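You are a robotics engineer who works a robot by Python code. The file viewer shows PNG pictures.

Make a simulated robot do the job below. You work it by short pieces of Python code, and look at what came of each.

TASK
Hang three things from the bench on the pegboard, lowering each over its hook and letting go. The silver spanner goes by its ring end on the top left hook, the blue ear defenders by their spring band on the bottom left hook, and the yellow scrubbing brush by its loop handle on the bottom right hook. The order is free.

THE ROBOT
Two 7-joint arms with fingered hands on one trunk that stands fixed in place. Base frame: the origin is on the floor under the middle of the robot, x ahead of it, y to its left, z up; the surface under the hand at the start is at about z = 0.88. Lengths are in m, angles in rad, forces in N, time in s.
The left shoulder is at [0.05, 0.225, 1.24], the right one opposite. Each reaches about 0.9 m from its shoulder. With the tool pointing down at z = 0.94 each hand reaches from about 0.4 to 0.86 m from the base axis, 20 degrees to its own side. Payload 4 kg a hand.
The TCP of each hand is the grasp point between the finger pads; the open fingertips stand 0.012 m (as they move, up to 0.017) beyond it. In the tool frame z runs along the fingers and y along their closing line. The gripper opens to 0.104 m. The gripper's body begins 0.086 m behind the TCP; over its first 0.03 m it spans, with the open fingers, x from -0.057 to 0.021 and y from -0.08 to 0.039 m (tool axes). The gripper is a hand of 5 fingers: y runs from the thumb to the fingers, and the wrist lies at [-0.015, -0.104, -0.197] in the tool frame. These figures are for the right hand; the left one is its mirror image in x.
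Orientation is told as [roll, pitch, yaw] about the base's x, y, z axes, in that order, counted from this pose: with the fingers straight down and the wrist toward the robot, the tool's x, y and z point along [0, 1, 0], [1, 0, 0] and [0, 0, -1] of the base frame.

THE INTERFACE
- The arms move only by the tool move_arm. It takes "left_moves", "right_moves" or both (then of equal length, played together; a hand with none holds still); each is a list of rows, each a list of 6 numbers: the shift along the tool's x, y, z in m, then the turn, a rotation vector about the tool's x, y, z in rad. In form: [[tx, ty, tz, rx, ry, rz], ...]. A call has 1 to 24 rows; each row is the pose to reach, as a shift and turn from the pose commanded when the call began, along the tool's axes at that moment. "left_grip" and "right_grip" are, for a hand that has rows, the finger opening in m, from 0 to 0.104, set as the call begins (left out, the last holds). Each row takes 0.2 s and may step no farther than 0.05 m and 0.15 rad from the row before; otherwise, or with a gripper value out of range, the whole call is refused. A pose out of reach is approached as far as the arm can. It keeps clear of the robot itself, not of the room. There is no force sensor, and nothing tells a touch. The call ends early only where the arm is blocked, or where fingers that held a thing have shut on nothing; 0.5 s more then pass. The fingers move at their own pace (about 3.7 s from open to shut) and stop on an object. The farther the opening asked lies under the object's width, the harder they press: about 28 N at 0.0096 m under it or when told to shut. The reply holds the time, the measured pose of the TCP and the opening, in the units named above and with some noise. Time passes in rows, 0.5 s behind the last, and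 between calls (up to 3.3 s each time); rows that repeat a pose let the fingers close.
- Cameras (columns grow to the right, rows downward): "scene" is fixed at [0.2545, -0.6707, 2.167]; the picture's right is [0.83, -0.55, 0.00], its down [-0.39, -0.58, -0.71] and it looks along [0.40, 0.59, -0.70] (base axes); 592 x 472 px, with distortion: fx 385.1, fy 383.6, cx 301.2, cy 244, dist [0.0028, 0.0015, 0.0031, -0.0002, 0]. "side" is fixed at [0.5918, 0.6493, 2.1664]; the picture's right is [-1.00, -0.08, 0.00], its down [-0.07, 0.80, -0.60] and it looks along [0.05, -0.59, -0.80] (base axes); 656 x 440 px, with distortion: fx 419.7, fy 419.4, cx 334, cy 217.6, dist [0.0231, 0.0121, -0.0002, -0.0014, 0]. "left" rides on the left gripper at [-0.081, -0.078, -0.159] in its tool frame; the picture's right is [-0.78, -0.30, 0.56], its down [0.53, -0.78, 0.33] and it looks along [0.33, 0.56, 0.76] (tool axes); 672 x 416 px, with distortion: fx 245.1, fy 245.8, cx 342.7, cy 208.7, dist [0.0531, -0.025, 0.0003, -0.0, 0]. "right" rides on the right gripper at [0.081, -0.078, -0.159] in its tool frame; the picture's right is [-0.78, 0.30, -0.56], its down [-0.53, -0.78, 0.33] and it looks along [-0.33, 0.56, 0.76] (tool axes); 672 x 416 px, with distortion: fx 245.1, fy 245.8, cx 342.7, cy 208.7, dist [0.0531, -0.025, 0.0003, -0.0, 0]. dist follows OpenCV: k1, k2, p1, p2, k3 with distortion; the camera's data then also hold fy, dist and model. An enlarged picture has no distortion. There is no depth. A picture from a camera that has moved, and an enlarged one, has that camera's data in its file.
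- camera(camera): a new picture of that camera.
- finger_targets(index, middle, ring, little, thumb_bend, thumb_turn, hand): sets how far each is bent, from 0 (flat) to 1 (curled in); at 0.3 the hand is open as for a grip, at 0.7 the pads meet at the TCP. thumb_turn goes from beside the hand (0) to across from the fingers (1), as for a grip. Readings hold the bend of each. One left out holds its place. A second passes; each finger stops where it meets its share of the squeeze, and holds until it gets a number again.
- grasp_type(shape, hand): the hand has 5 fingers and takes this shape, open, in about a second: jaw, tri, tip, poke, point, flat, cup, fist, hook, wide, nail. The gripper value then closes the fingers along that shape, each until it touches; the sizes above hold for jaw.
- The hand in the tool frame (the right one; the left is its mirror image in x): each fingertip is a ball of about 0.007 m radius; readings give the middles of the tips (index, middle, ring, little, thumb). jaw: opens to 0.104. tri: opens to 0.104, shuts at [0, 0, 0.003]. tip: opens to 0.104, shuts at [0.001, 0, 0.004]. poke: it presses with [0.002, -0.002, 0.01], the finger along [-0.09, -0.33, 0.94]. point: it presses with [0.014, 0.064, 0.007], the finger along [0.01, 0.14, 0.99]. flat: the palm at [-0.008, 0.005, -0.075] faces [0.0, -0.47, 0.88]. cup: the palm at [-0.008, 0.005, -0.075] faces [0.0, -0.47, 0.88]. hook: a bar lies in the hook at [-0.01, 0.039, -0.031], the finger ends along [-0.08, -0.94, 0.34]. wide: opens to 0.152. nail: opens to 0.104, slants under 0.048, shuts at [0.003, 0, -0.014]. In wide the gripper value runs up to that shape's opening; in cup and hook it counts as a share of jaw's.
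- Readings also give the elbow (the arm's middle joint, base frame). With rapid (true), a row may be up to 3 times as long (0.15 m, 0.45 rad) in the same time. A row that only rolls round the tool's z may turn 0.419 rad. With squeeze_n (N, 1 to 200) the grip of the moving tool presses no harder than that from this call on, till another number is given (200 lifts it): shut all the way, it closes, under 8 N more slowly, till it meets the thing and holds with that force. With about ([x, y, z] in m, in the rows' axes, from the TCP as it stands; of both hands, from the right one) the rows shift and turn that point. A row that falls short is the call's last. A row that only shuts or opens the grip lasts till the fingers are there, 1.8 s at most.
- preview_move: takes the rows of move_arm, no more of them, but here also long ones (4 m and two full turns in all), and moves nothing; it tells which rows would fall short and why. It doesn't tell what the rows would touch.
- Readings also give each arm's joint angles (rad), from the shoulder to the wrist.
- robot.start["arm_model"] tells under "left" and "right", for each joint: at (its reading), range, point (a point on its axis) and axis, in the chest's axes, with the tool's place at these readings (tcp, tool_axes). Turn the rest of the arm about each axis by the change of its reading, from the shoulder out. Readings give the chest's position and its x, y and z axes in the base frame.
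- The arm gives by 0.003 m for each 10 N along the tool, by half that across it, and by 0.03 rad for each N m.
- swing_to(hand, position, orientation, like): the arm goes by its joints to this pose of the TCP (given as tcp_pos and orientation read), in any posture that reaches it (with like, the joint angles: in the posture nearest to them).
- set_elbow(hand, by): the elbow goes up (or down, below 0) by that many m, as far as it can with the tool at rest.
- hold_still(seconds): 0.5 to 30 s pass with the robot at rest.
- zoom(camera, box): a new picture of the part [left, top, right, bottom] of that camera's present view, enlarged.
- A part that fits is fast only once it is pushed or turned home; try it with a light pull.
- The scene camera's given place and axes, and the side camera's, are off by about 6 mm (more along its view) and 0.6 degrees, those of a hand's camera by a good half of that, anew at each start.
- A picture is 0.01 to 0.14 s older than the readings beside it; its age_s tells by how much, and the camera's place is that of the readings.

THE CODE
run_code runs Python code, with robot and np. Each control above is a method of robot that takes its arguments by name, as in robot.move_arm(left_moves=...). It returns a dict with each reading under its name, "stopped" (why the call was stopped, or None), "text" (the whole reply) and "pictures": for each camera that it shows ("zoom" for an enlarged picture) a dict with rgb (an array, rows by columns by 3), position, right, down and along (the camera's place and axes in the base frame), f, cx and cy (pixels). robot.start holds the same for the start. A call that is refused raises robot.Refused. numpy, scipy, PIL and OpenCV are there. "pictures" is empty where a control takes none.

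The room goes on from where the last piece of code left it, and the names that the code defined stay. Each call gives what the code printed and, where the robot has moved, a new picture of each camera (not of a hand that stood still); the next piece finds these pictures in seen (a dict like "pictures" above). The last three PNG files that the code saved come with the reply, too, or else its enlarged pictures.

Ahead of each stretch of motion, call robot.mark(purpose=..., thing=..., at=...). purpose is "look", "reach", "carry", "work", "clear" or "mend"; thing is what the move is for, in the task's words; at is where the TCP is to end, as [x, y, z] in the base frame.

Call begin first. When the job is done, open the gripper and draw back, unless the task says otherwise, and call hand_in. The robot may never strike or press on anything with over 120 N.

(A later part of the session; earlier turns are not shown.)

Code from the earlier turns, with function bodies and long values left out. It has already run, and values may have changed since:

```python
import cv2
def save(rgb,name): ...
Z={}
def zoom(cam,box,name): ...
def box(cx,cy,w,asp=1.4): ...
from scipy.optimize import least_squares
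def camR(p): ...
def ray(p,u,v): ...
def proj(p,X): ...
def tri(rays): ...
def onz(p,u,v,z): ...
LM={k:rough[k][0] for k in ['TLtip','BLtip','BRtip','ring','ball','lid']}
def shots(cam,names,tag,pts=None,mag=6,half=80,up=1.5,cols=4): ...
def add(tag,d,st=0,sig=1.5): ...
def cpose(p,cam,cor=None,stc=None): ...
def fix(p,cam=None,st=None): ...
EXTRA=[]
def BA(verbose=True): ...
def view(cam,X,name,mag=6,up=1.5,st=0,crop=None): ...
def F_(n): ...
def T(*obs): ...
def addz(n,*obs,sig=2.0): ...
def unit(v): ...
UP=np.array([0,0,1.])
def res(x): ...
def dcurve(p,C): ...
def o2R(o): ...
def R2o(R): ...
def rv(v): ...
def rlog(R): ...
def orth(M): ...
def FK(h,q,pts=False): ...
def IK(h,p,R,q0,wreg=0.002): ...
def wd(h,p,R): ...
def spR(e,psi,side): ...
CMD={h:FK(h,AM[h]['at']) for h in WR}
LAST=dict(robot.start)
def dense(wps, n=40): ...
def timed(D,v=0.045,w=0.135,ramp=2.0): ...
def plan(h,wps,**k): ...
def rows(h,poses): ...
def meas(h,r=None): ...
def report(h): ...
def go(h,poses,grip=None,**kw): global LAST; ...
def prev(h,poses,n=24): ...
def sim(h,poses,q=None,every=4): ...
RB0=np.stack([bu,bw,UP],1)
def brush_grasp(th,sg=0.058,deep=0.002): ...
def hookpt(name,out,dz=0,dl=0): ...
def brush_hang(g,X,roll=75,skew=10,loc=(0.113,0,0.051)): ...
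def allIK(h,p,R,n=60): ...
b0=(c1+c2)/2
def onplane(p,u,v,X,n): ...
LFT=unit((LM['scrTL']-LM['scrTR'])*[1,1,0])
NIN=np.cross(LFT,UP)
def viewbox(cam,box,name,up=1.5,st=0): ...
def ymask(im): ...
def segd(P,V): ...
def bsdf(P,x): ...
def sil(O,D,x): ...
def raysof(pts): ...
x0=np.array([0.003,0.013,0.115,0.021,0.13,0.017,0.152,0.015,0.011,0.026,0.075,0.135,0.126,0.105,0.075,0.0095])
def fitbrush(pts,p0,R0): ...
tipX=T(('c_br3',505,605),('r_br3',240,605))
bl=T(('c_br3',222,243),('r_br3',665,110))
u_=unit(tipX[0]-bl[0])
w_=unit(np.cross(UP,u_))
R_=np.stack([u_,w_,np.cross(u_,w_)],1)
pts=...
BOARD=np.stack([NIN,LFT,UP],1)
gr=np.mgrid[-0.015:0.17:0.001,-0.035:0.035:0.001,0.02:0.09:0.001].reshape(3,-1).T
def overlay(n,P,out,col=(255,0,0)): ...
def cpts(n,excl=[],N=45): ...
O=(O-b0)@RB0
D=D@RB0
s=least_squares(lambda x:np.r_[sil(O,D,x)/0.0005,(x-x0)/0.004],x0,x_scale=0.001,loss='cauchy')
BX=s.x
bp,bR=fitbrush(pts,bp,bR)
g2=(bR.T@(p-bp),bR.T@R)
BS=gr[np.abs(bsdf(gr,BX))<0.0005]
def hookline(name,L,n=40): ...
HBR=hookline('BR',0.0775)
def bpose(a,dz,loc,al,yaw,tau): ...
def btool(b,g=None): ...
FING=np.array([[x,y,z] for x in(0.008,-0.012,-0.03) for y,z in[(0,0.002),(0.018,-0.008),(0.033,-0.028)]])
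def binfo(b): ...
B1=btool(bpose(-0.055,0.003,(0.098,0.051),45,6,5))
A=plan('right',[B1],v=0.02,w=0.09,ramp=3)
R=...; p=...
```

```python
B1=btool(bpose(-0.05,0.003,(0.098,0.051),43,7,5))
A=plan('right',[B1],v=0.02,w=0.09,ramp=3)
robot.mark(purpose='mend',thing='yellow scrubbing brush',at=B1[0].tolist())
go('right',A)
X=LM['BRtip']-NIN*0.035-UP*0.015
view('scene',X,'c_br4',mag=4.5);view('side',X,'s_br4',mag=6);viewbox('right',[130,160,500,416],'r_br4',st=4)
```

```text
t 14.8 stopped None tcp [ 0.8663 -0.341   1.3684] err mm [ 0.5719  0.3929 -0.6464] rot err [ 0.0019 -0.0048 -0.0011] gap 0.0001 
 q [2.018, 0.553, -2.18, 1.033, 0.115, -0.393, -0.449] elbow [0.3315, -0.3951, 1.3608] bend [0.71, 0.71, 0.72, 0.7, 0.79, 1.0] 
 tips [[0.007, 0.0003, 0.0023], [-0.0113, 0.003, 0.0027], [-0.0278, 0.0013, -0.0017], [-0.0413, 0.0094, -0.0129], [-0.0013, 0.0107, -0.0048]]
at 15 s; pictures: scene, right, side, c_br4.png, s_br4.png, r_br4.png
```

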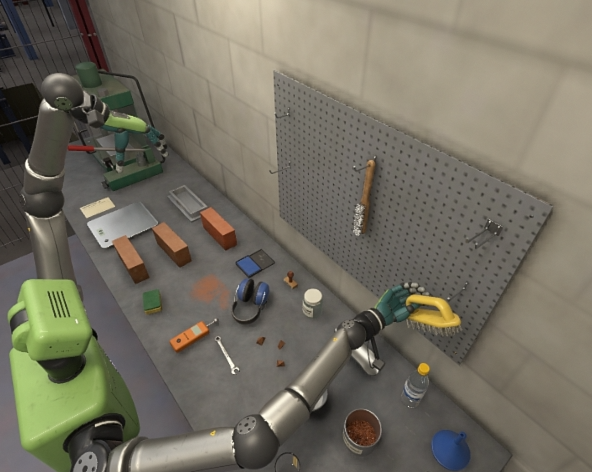

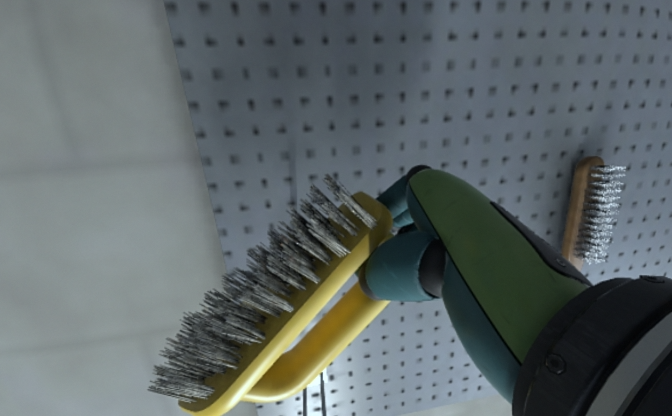

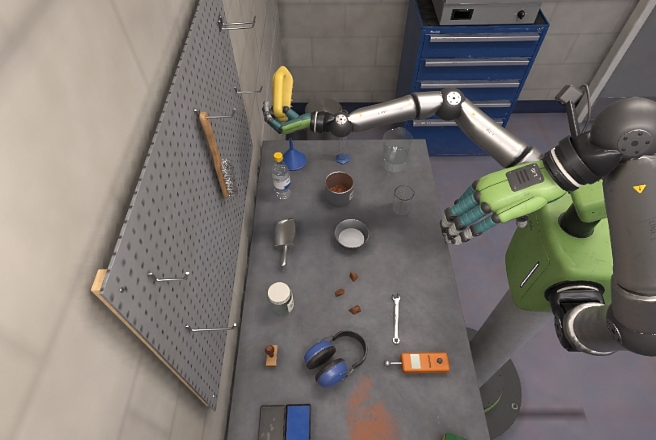

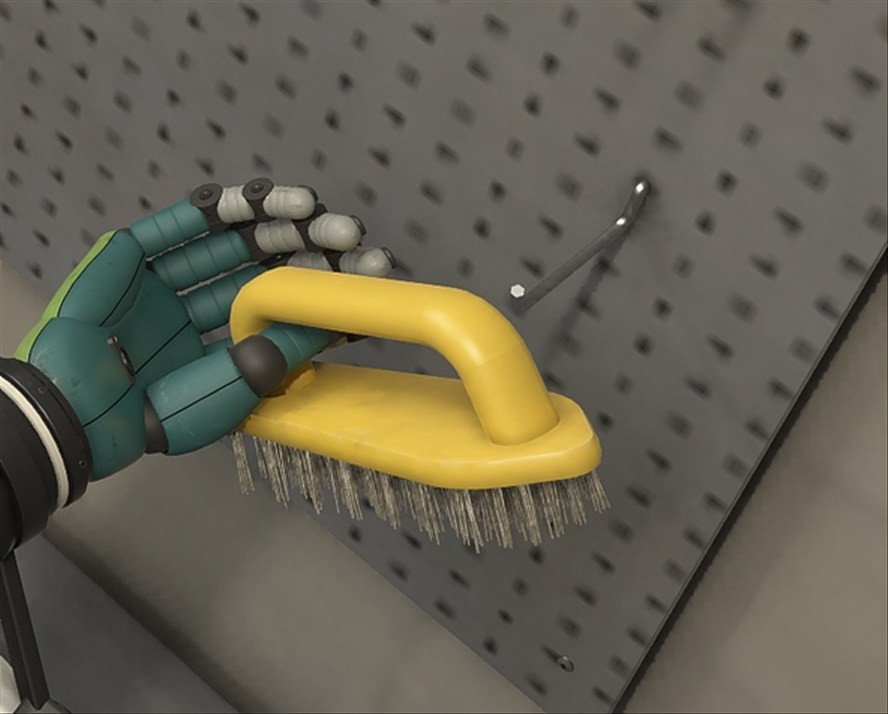

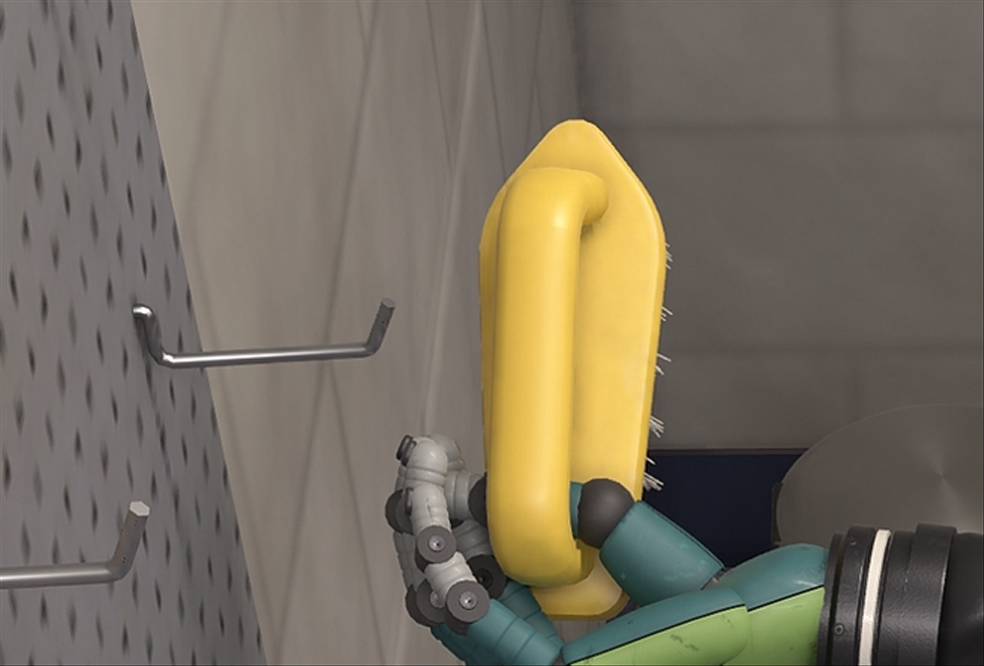

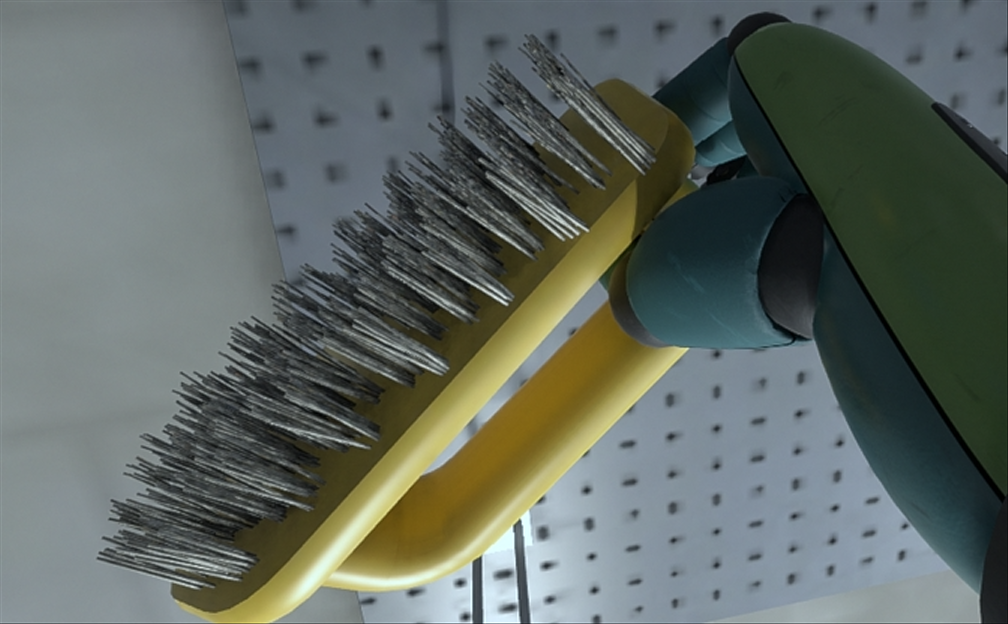

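```python
p,R=meas('right'); Rb=R@g2[1].T
pts={'c_br4':np.array([(231,320),(243,289),(280,267),(350,274),(440,287),(480,296),(520,338),(545,385),(575,402),(600,445),(592,471),(540,484),(460,489),(400,477),(320,455),(260,437),(300,326),(360,336),(420,344),(445,358),(459,378),(420,375),(360,367)],float),
 's_br4':np.array([(579,120),(545,140),(505,185),(481,240),(482,350),(605,135),(650,195),(665,245),(655,370),(645,480),(490,540),(530,585),(580,615),(482,300)],float)}
bp,bR=fitbrush(pts,p-Rb@g2[0],Rb); print(BOARD.T@bR,binfo((bp,bR)),BOARD.T@(bp+bR@[0.098,0,0.051]-LM['BRtip']))
g2old=g2; p,R=CMD['right']; g2=(bR.T@(p-bp),bR.T@R); print(g2,rlog(g2[1]@g2old[1].T))
overlay('c_br4',bp+BS@bR.T,'o_c.png');overlay('s_br4',bp+BS[BS[:,2]>0.04]@bR.T,'o_s.png')
KEY=[(-0.03,0.001,(0.098,0.051),44,7,5),(-0.015,0.0,(0.098,0.051),46,7,6),(0,-0.002,(0.098,0.051),49,8,7),(0.012,-0.005,(0.098,0.051),53,9,8),(0.023,-0.012,(0.1,0.051),59,10,9),(0.025,-0.0185,(0.108,0.05),70,10,9),(0.025,-0.0185,(0.121,0.047),80,10,9)]
A=plan('right',[btool(bpose(*k)) for k in KEY],v=0.009,w=0.07)
for p,R in A:
    Rb=R@g2[1].T; print(binfo((p-Rb@g2[0],Rb)),'finger-hook',np.linalg.norm((p+FING@R.T)[:,None]-HBR,axis=2).min().round(3))
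print(len(A),robot.preview_move(right_moves=rows('right',A))['text'])
```

```text
fit rms mm 1.1328394739008567
[[-0.0641  0.9887  0.1356]
 [-0.7497 -0.1374  0.6474]
 [ 0.6587 -0.0602  0.75  ]] clr 0.0328 wd 0.609 finger-board 0.083 brush-board 0.110 [-0.0545 -0.0038  0.0024]
(array([0.0388, 0.0351, 0.0604]), array([[ 0.1287, -0.7526,  0.6458],
       [ 0.0887,  0.6573,  0.7484],
       [-0.9877, -0.0391,  0.1514]])) [-0.0094 -0.031   0.0299]
clr 0.0297 wd 0.614 finger-board 0.077 brush-board 0.106 finger-hook 0.045
clr 0.0235 wd 0.620 finger-board 0.070 brush-board 0.098 finger-hook 0.044
clr 0.0160 wd 0.628 finger-board 0.062 brush-board 0.089 finger-hook 0.044
clr 0.0092 wd 0.636 finger-board 0.053 brush-board 0.079 finger-hook 0.044
clr 0.0067 wd 0.644 finger-board 0.044 brush-board 0.070 finger-hook 0.044
clr 0.0066 wd 0.652 finger-board 0.036 brush-board 0.062 finger-hook 0.044
clr 0.0066 wd 0.660 finger-board 0.027 brush-board 0.054 finger-hook 0.045
clr 0.0069 wd 0.667 finger-board 0.020 brush-board 0.046 finger-hook 0.046
clr 0.0079 wd 0.672 finger-board 0.014 brush-board 0.040 finger-hook 0.048
clr 0.0091 wd 0.675 finger-board 0.010 brush-board 0.035 finger-hook 0.053
clr 0.0101 wd 0.676 finger-board 0.010 brush-board 0.033 finger-hook 0.058
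clr 0.0106 wd 0.675 finger-board 0.011 brush-board 0.032 finger-hook 0.064
clr 0.0089 wd 0.674 finger-board 0.012 brush-board 0.031 finger-hook 0.069
clr 0.0047 wd 0.673 finger-board 0.014 brush-board 0.031 finger-hook 0.075
clr 0.0008 wd 0.673 finger-board 0.016 brush-board 0.032 finger-hook 0.079
clr -0.0011 wd 0.672 finger-board 0.016 brush-board 0.032 finger-hook 0.082
16 every row is in reach
right fingertips at the last pose, as now bent (base frame): [[0.936, -0.36, 1.3], [0.938, -0.342, 1.299], [0.932, -0.326, 1.299], [0.927, -0.311, 1.287], [0.935, -0.352, 1.288]]
at 15 s; pictures: scene, side, o_c.png, o_s.png
```

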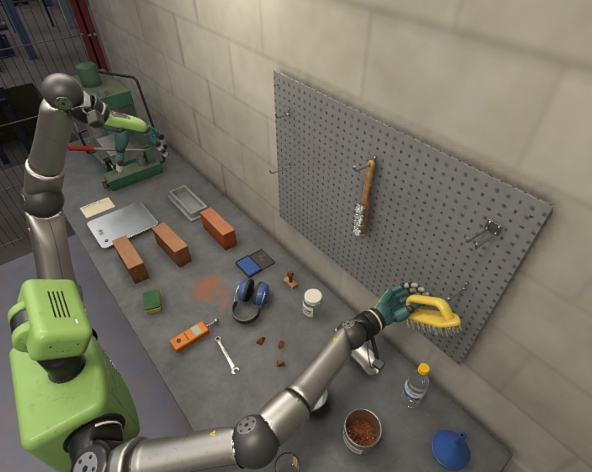

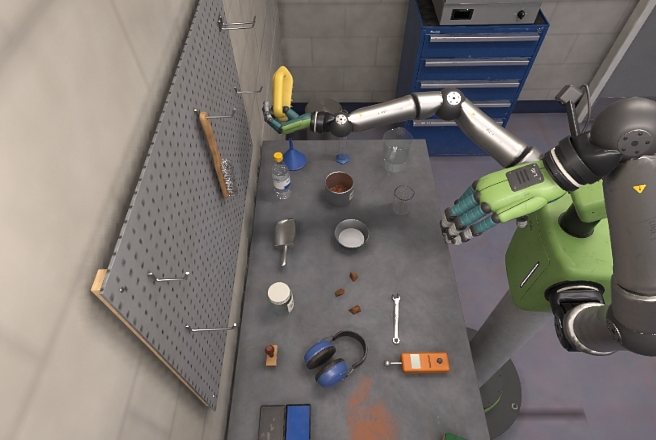

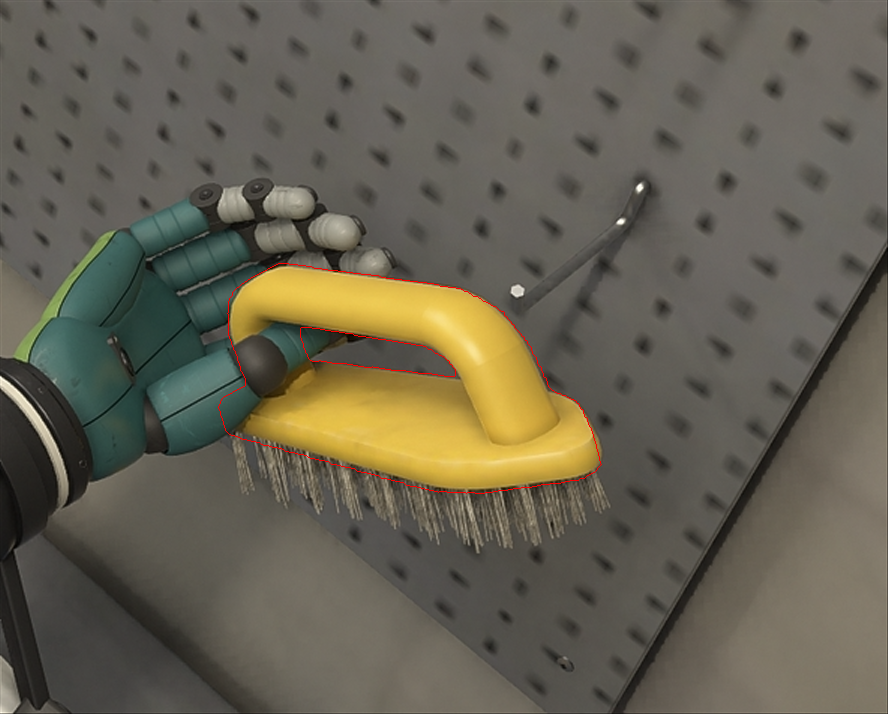

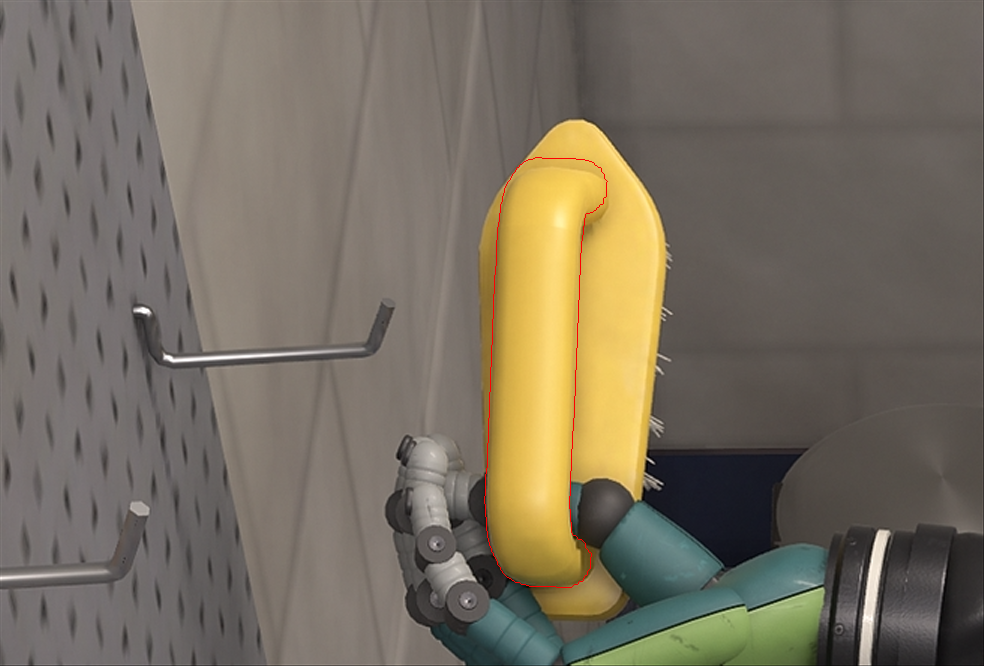

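```python
robot.mark(purpose='carry',thing='yellow scrubbing brush',at=A[-1][0].tolist())
go('right',A)
X=LM['BRtip']+NIN*0.015-UP*0.05
view('scene',X,'c_br5',mag=4.5);view('side',X,'s_br5',mag=6);viewbox('right',[130,160,500,416],'r_br5',st=5)
```

```text
t 19.7 stopped None tcp [ 0.9333 -0.3537  1.3011] err mm [-0.4317 -0.3611  2.072 ] rot err [-0.0025  0.0026 -0.0011] gap 0.0001 
 q [1.707, 0.375, -1.902, 0.445, 1.405, -0.084, -2.611] elbow [0.3788, -0.3354, 1.2805] bend [0.72, 0.71, 0.72, 0.7, 0.79, 1.0] 
 tips [[0.007, 0.0003, 0.0023], [-0.0113, 0.003, 0.0027], [-0.0278, 0.0013, -0.0017], [-0.0413, 0.0094, -0.0129], [-0.0009, 0.0094, -0.004]]
at 20 s; pictures: scene, right, side, c_br5.png, s_br5.png, r_br5.png
```

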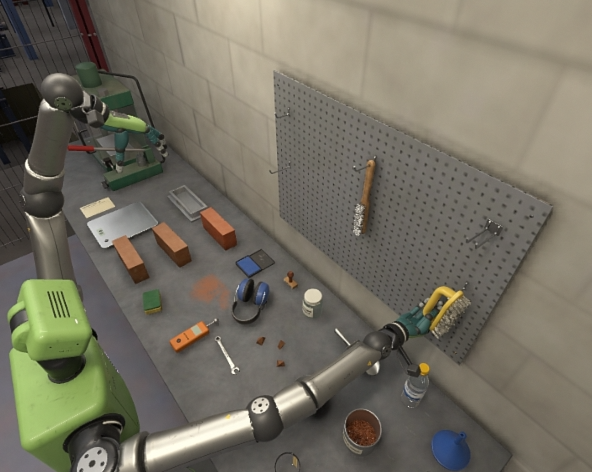

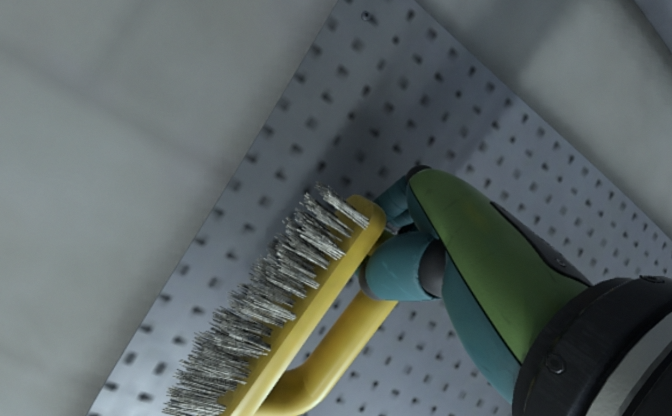

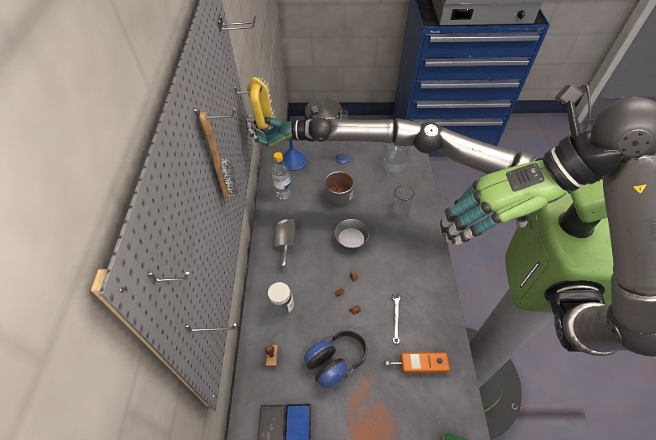

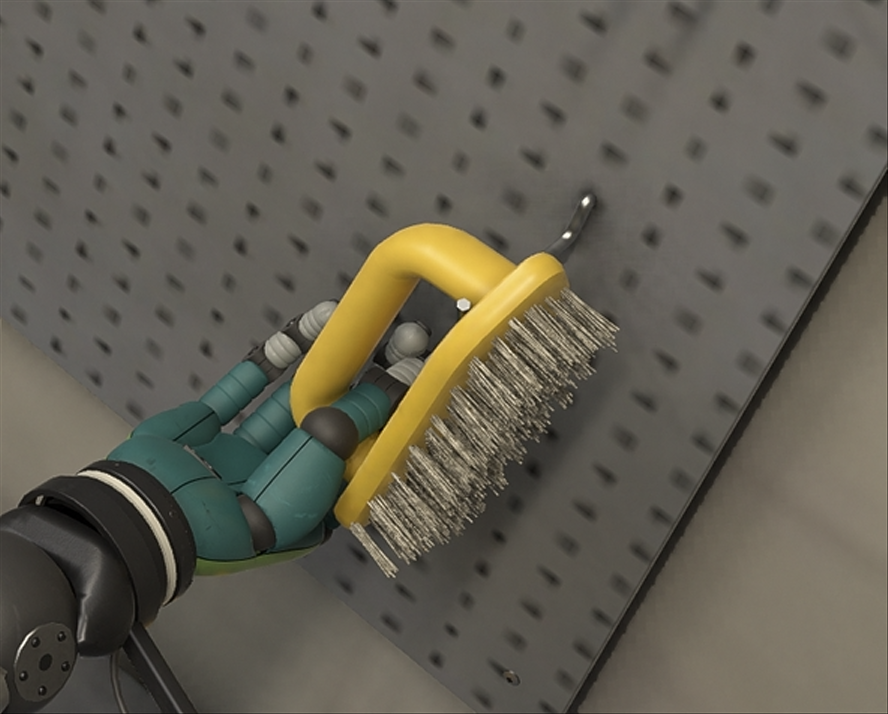

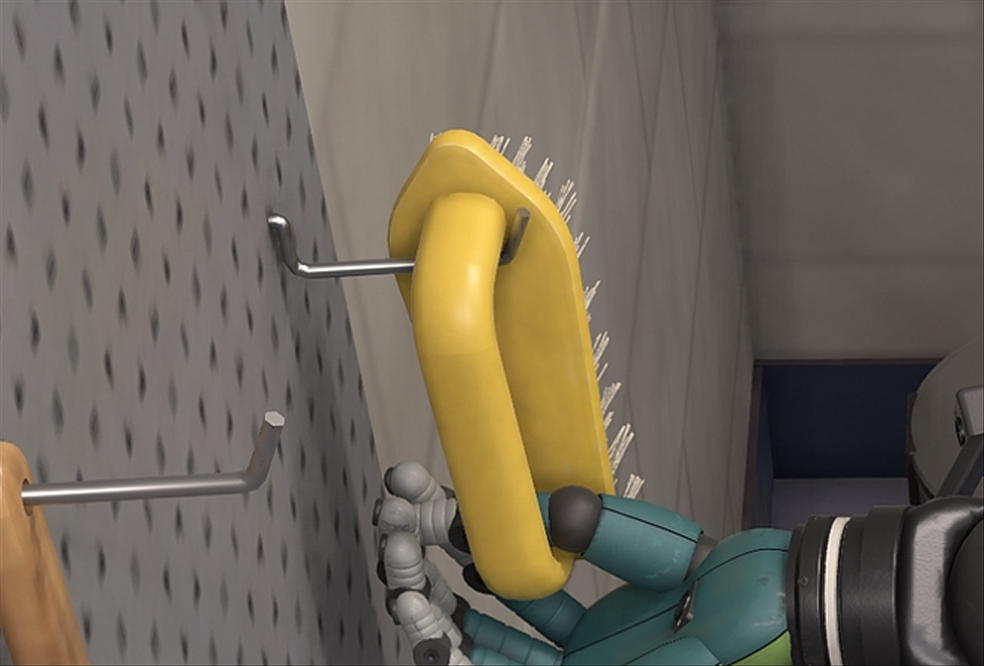

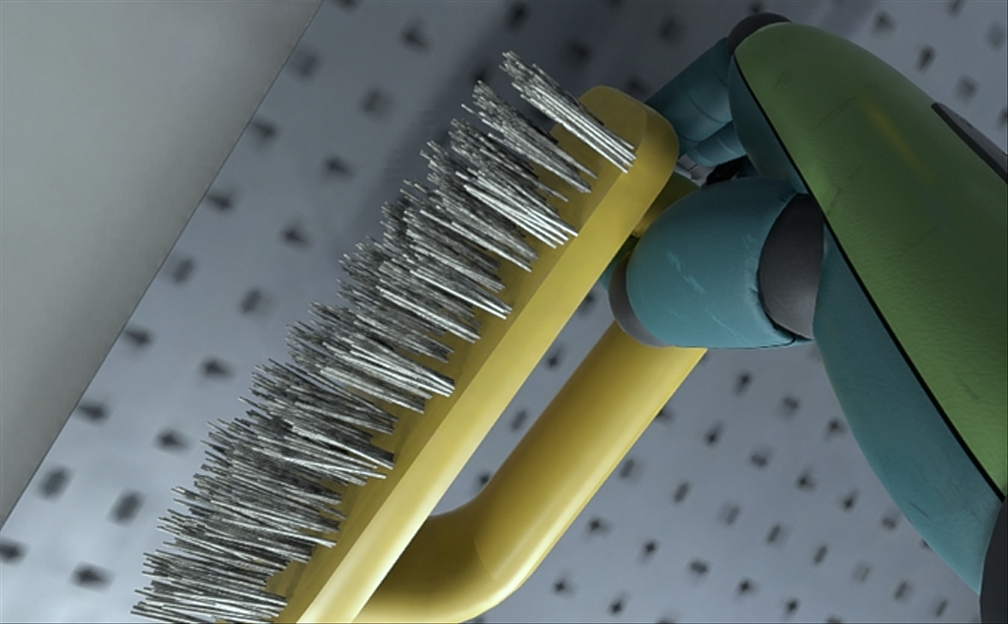

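```python
p,R=meas('right'); Rb=R@g2[1].T
pts={'c_br5':np.array([(291,395),(310,350),(345,295),(385,240),(420,224),(460,230),(500,253),(545,253),(566,278),(418,281),(390,322),(355,378),(440,291),(458,326),(420,375),(380,440),(338,508),(350,527)],float),
 's_br5':np.array([(457,129),(425,150),(390,220),(390,255),(500,152),(565,225),(585,300),(600,420),(610,480),(425,370),(450,470),(475,555),(515,598),(560,588)],float)}
bp,bR=fitbrush(pts,p-Rb@g2[0],Rb); print(BOARD.T@bR,BOARD.T@(bp+bR@[0.121,0,0.045]-LM['BRtip']))
g3=(bR.T@(p-bp),bR.T@R); print(g3); print('tool in board',BOARD.T@R)
X=meas('left')[0]+[-0.01,0,0.05]
view('side',X,'s_lh',mag=3);view('scene',X,'c_lh',mag=5);
```

```text
fit rms mm 0.6395588645478667
[[ 0.0844  0.9926  0.0871]
 [-0.088  -0.0797  0.9929]
 [ 0.9925 -0.0915  0.0806]] [ 0.0194  0.0069 -0.0154]
(array([0.0388, 0.0382, 0.0568]), array([[ 0.0243, -0.791 ,  0.6113],
       [-0.0097,  0.6112,  0.7914],
       [-0.9997, -0.0251,  0.0072]]))
tool in board [[-0.0946  0.5378  0.8378]
 [-0.994  -0.004  -0.1097]
 [-0.0556 -0.8431  0.5349]]
at 20 s; pictures: s_lh.png, c_lh.png
```

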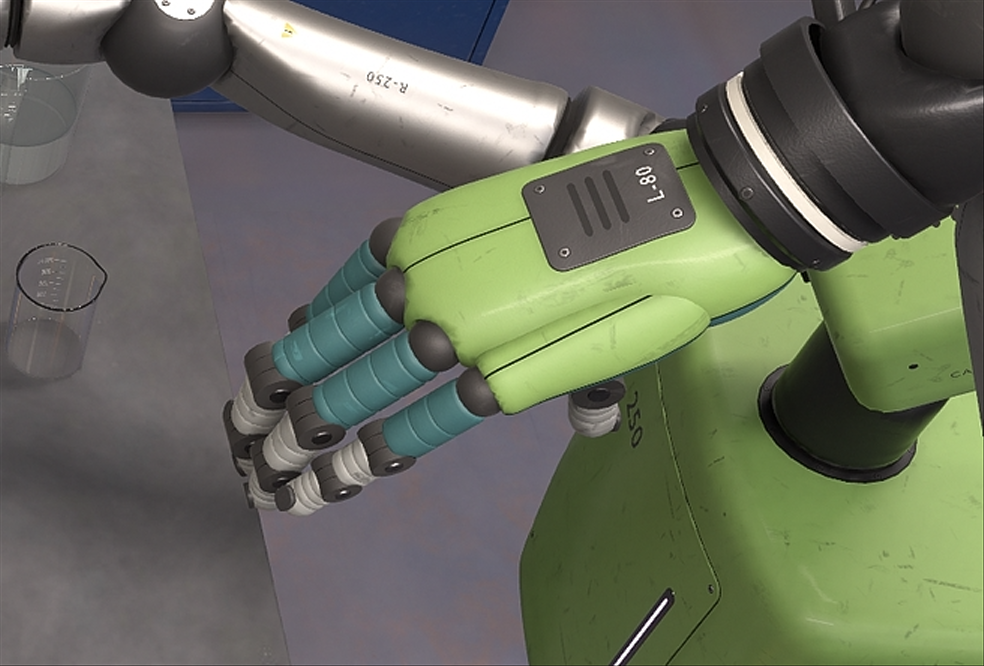

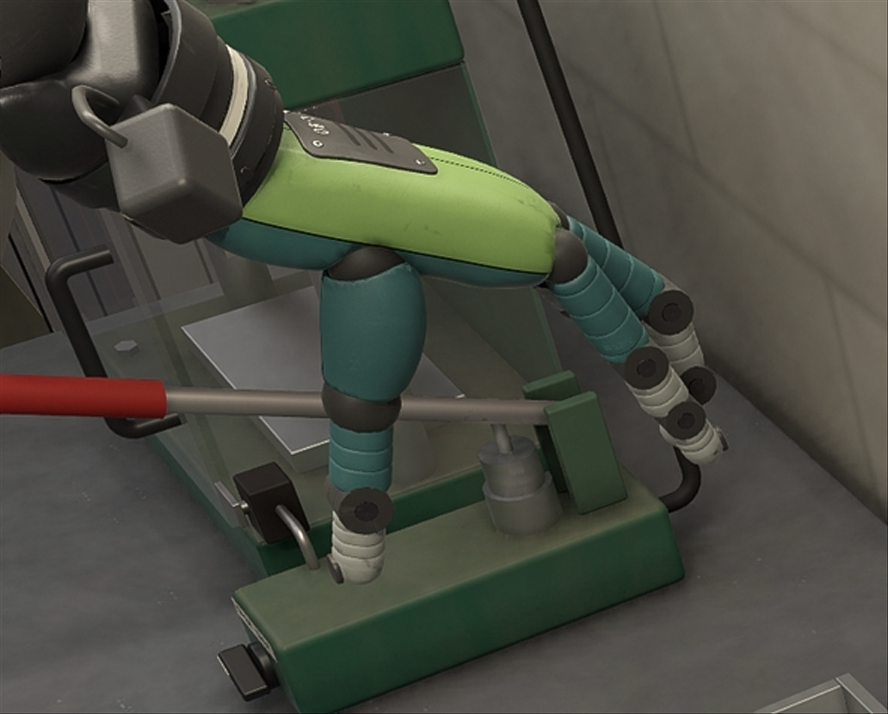

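```python
p,R=CMD['right']
ds=[0.001,0.002,0.0035,0.005,0.008,0.011,0.015,0.021,0.029,0.039,0.051]
A=[(p+R@[0.003*min(1,d/0.015),-0.002*min(1,d/0.005),-d],R) for d in ds]
Rend=rv(NIN*0.5)@R
A+=timed(dense([A[-1],(p+R@[0.003,-0.002,-0.10],R,(0.5,0.4)),(p+R@[0.003,0,-0.10]-NIN*0.13,Rend)]),v=0.03,ramp=1.6)
t=robot.preview_move(right_moves=rows('right',A))['text']; print(len(A),t)
if 'every row' in t:
    robot.mark(purpose='clear',thing='yellow scrubbing brush',at=A[-1][0].tolist())
    go('right',A,grip=0.07)
    X=LM['BRtip']+NIN*0.015-UP*0.05
    view('scene',X,'c_br6',mag=4.5);view('side',X,'s_br6',mag=6)
```

```text
19 every row is in reach
right fingertips at the last pose, as now bent (base frame): [[0.723, -0.373, 1.243], [0.724, -0.357, 1.25], [0.719, -0.343, 1.258], [0.714, -0.323, 1.255], [0.722, -0.36, 1.237]]
t 23.8 stopped None tcp [ 0.7189 -0.3674  1.2433] err mm [-1.1761 -0.7864 -1.8521] rot err [-0.0023 -0.0008  0.0011] gap 0.0709 
 q [1.196, 1.075, -1.063, 1.768, 0.332, -0.653, -1.513] elbow [0.2226, -0.5231, 1.1816] bend [0.43, 0.43, 0.43, 0.43, 0.43, 0.99] 
 tips [[0.0062, 0.0421, 0.0042], [-0.0113, 0.0416, 0.0047], [-0.0272, 0.0415, 0.0005], [-0.0422, 0.0441, -0.0129], [0.0008, -0.0426, 0.0025]]
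at 24 s; pictures: scene, right, side, c_br6.png, s_br6.png
```

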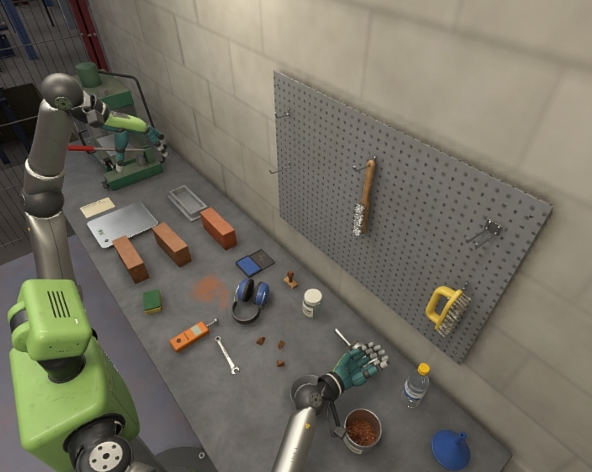

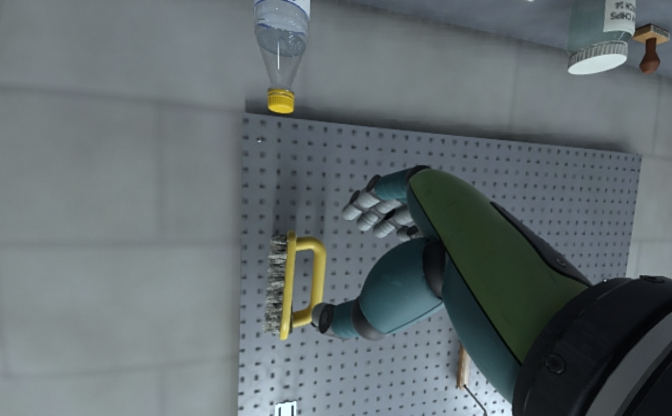

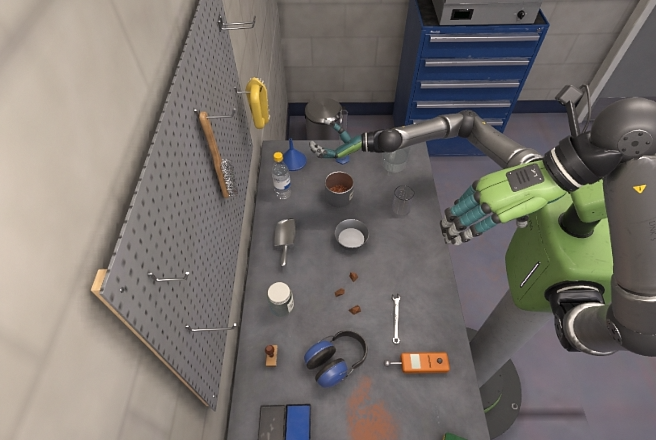

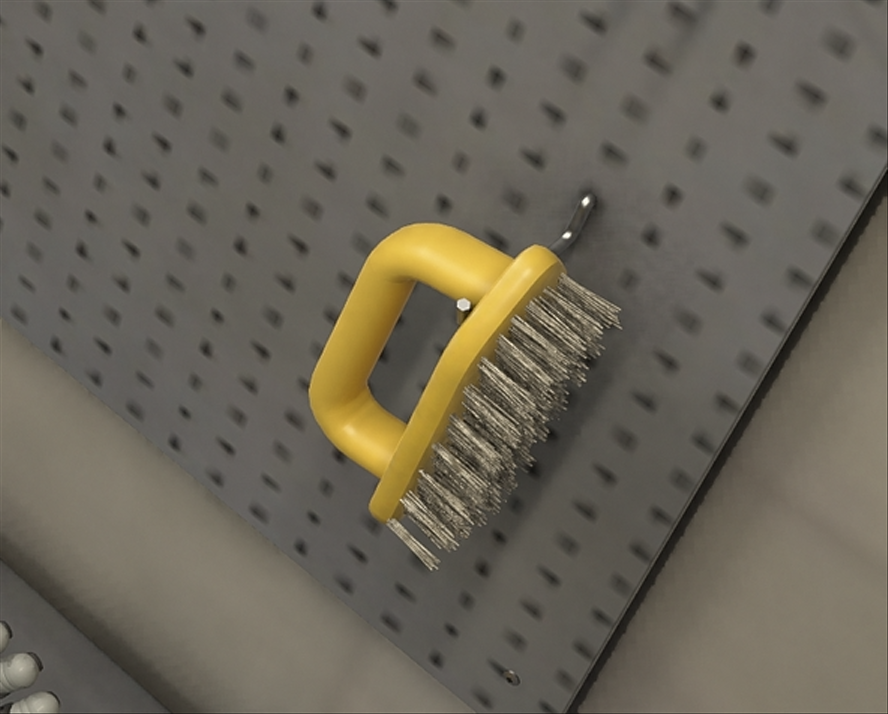

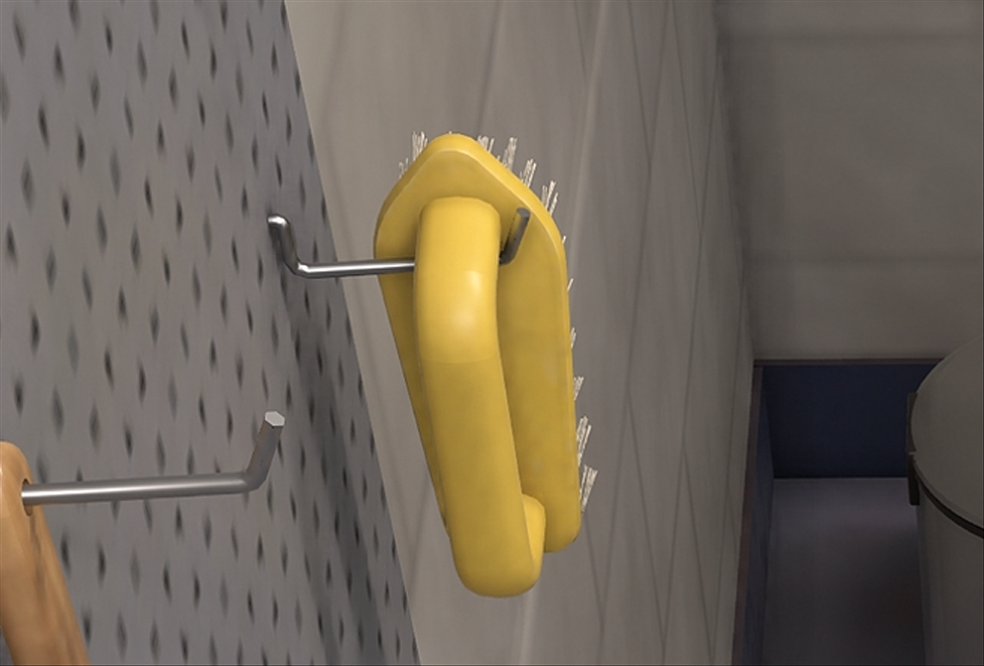

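```python
LM['scrBR']=LM['scrTR']-UP*0.497
shots('right',['cap','stamp','scrBR','BRtip','TMtip','lid'],'m_r6')
p,R=meas('right'); RH=(p,R); X=p+R@[0,0,-0.04]
view('side',X,'s_rh',mag=6);view('scene',X,'c_rh',mag=6);
```

```text
at 24 s; pictures: m_r6.png, s_rh.png, c_rh.png
```

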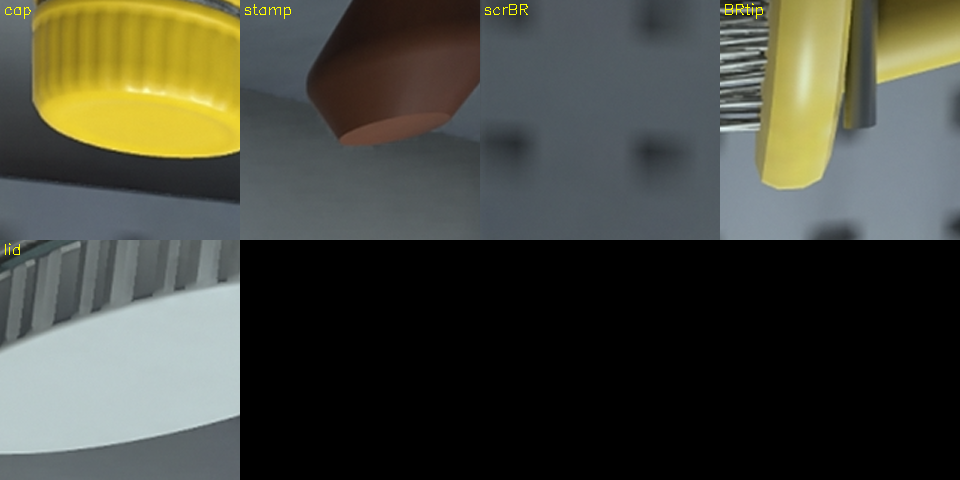

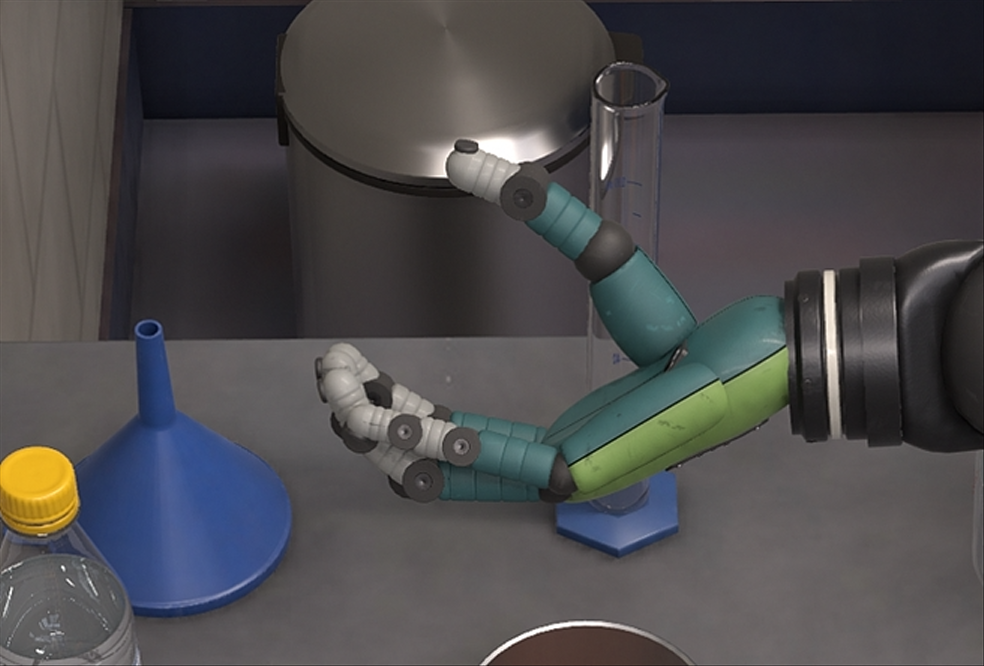

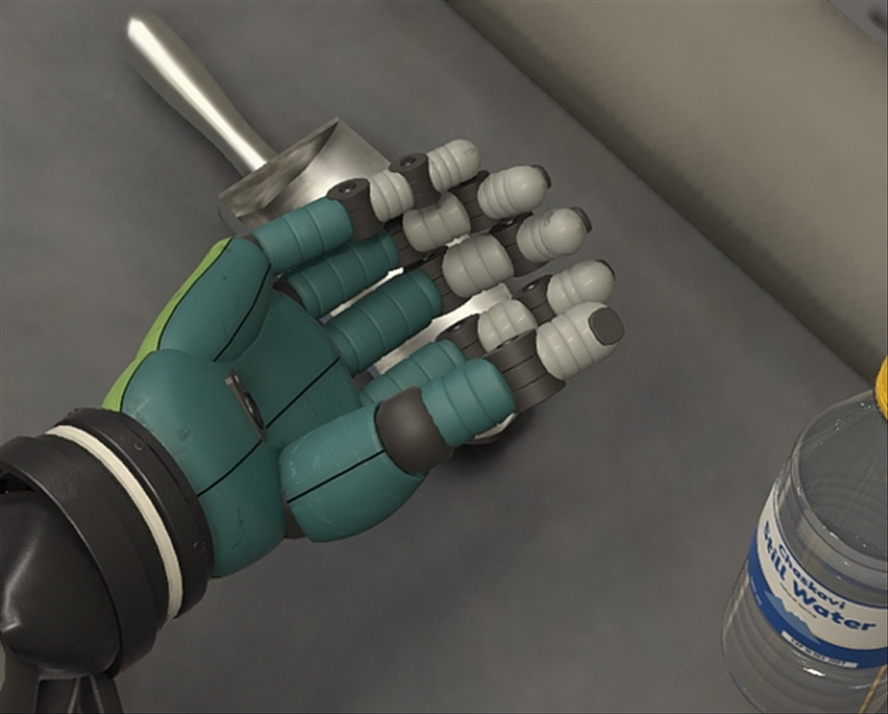

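```python
add('m_r6',dict(cap=(147,123),stamp=(396,129),BRtip=(860,127)),st=6,sig=3)
addz('rthumb',('s_rh',467,167),('c_rh',594,327),sig=2.5); addz('rlittle',('s_rh',340,386),('c_rh',460,158),sig=2.5)
tp=RH[0]+np.array(LAST['right_fingertips'])@RH[1].T
print(T(('s_rh',467,167),('c_rh',594,327))[0]-tp[4],T(('s_rh',340,386),('c_rh',460,158))[0]-tp[3])
EXTRA.append(lambda D,tp=tp.copy():np.r_[D['rthumb']-tp[4],D['rlittle']-tp[3]]/0.0015)
EXTRA.append(lambda D:np.r_[D['scrTL'][2]-D['scrTR'][2],D['spot'][2]-D['spot2'][2]]/0.0004)
BA()
for n,o in {'thumbIP':(('s_rh',526,190),('c_rh',522,372)),'thumbMCP':(('s_rh',606,252),('c_rh',416,430))}.items():
    X,e=T(*o); print(n,RH[1].T@(X-RH[0]),e)
for n,u,v,x in [('thumbtip',467,167,0),('thumbIP',522,198,-0.011),('midPIP',423,481,-0.02),('midDIP',362,432,-0.02),('idxPIP',436,425,0.004),('idxDIP',376,392,0.002),('thumbbase',665,335,0)]:
    print(n,RH[1].T@(onplane(F_('s_rh'),u,v,RH[0]+RH[1][:,0]*x,RH[1][:,0])-RH[0]))
pl,Rl=CMD['left']
for n,u,v,x in [('thumbtip',358,558,0),('thumbIP',365,511,-0.011),('thumbMCP',362,405,0),('idxPIP',645,368,-0.018),('idxDIP',685,420,-0.016),('idxtip',700,443,-0.006),('idxMCP',557,255,-0.011),('midPIP',671,313,0.002)]:
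    print('open',n,Rl.T@(onplane(F_('c_lh'),u,v,pl+Rl[:,0]*x,Rl[:,0])-pl))
ZB=(LM['spot'][2]+LM['spot2'][2])/2
ey=unit((LM['wR']-LM['wL'])*[1,1,0]); ex=np.cross(UP,ey); e0=(LM['wR']+LM['wL'])/2; e0[2]=ZB; RE=np.stack([ex,ey,-UP],1); print(e0,ex,ey,np.linalg.det(RE))
def ortho(n,z,sc=4000):
    a,b=np.meshgrid(np.arange(-0.08,0.08,1/sc),np.arange(0.07,-0.15,-1/sc)); P=e0+a[...,None]*ey+b[...,None]*ex+UP*z
    uv=proj(F_(n),P.reshape(-1,3)).reshape(a.shape+(2,)).astype(np.float32); im=cv2.remap(Z[n]['rgb'],uv[...,0],uv[...,1],cv2.INTER_LINEAR)
    im[::40,::4]=(255,255,0);im[::4,::40]=(255,255,0);im[280,:]=(255,0,0);im[:,320]=(255,0,0); return im
save(ortho('r_ed',0.041),'ortho.png'); print(RE.T@(F_('r_ed')['position']-e0))
```

```text
[-0.0011  0.0006  0.0033] [ 0.0008 -0.0042  0.0109]
rms 1.3674345592560846 worst [('rlittle', 'side', 0, np.float64(12.0)), ('rlittle', 'scene', 0, np.float64(3.8)), ('jawB', 'left', 0, np.float64(1.3)), ('cap', 'right', 0, np.float64(1.2))]
scene [-0.0019  0.0006  0.0076 -0.0014  0.0021 -0.0026]
side [ 0.0012  0.0002  0.0025 -0.001   0.0034 -0.0015]
left [ 0.0009  0.0003 -0.0064 -0.0031  0.0002 -0.0015]
right [-0.0021 -0.0016  0.002  -0.0005 -0.0014 -0.0012]
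('left', 0) [ 0.0001  0.     -0.0001 -0.0005  0.     -0.0002]
('right', 0) [ 0.0001  0.0001  0.0002  0.0002  0.0004 -0.0003]
('right', 1) [-0.0001 -0.0002  0.0001 -0.0001 -0.0004  0.0006]
('right', 2) [-0.0002  0.0004 -0.0003 -0.0012 -0.0002  0.0004]
('right', 6) [-0.     -0.0003  0.0001  0.0009 -0.0001 -0.0009]
BLtip [0.8011 0.3508 1.4004] [0.0013 0.001  0.001 ]
BRtip [ 0.8854 -0.3802  1.3993] [0.0011 0.0007 0.0009]
TLtip [0.8357 0.354  1.6013] [0.0014 0.0011 0.001 ]
TMtip [ 0.8492 -0.0271  1.6028] [0.0012 0.0007 0.0009]
TR1 [ 0.8742 -0.3705  1.6033] [0.0012 0.0008 0.0009]
TR2 [ 0.8765 -0.3925  1.6032] [0.0012 0.0008 0.0009]
ball [0.4614 0.2353 0.8929] [0.0013 0.0009 0.0014]
bristle [ 0.3917 -0.0648  0.8824] [0.0013 0.001  0.0033]
btn [0.3072 0.2195 0.9119] [0.0013 0.001  0.0015]
cap [ 0.8743 -0.4029  1.0956] [0.0012 0.0006 0.0008]
jawA [0.4421 0.002  0.8847] [0.0013 0.0007 0.0013]
jawB [ 0.4279 -0.0017  0.8842] [0.0013 0.0007 0.0013]
lid [0.8059 0.0721 0.9801] [0.0013 0.0007 0.0011]
ring [0.4329 0.1604 0.8884] [0.0013 0.0009 0.0014]
rlittle [ 0.7306 -0.3095  1.2313] [0.0012 0.0011 0.0019]
rthumb [ 0.7    -0.3866  1.2768] [0.001  0.0008 0.001 ]
scrTL [0.886  0.4159 1.6595] [0.0015 0.0013 0.001 ]
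scrTR [ 0.9717 -0.4284  1.6596] [0.0013 0.0009 0.0009]
spot [0.4451 0.0706 0.8798] [0.0013 0.0008 0.0015]
spot2 [0.7644 0.1738 0.8798] [0.0015 0.0011 0.0015]
stamp [0.8092 0.2401 0.9561] [0.0013 0.0009 0.0011]
t13 [0.4307 0.0414 0.8852] [0.0013 0.0008 0.0013]
tV [0.4319 0.1111 0.8856] [0.0013 0.0009 0.002 ]
wL [0.5991 0.297  0.9532] [0.0013 0.001  0.0014]
wR [0.6707 0.2107 0.9529] [0.0013 0.0009 0.0014]
thumbIP [-0.0005 -0.0478 -0.0196] [0. 0.]
thumbMCP [ 0.0015 -0.0446 -0.0542] [0.0009 0.0009]
thumbtip [ 0.     -0.0431  0.0021]
thumbIP [-0.011  -0.0466 -0.0198]
midPIP [-0.02    0.0557 -0.0435]
midDIP [-0.02    0.0527 -0.0159]
idxPIP [ 0.004   0.0418 -0.0374]
idxDIP [ 0.002   0.0431 -0.0129]
thumbbase [ 0.     -0.0319 -0.0885]
open thumbtip [ 0.     -0.0589  0.0019]
open thumbIP [-0.011  -0.0541 -0.019 ]
open thumbMCP [-0.     -0.0412 -0.047 ]
open idxPIP [-0.018   0.0427 -0.0364]
open idxDIP [-0.016   0.0516 -0.0128]
open idxtip [-0.006   0.0579  0.003 ]
open idxMCP [-0.011   0.028  -0.0787]
open midPIP [ 0.002   0.063  -0.0406]
[0.6349 0.2538 0.8798] [ 0.7695  0.6386 -0.    ] [ 0.6386 -0.7695 -0.    ] 1.0000000000000002
[-0.4505  0.0017 -0.9123]
at 24 s; pictures: ortho.png
```

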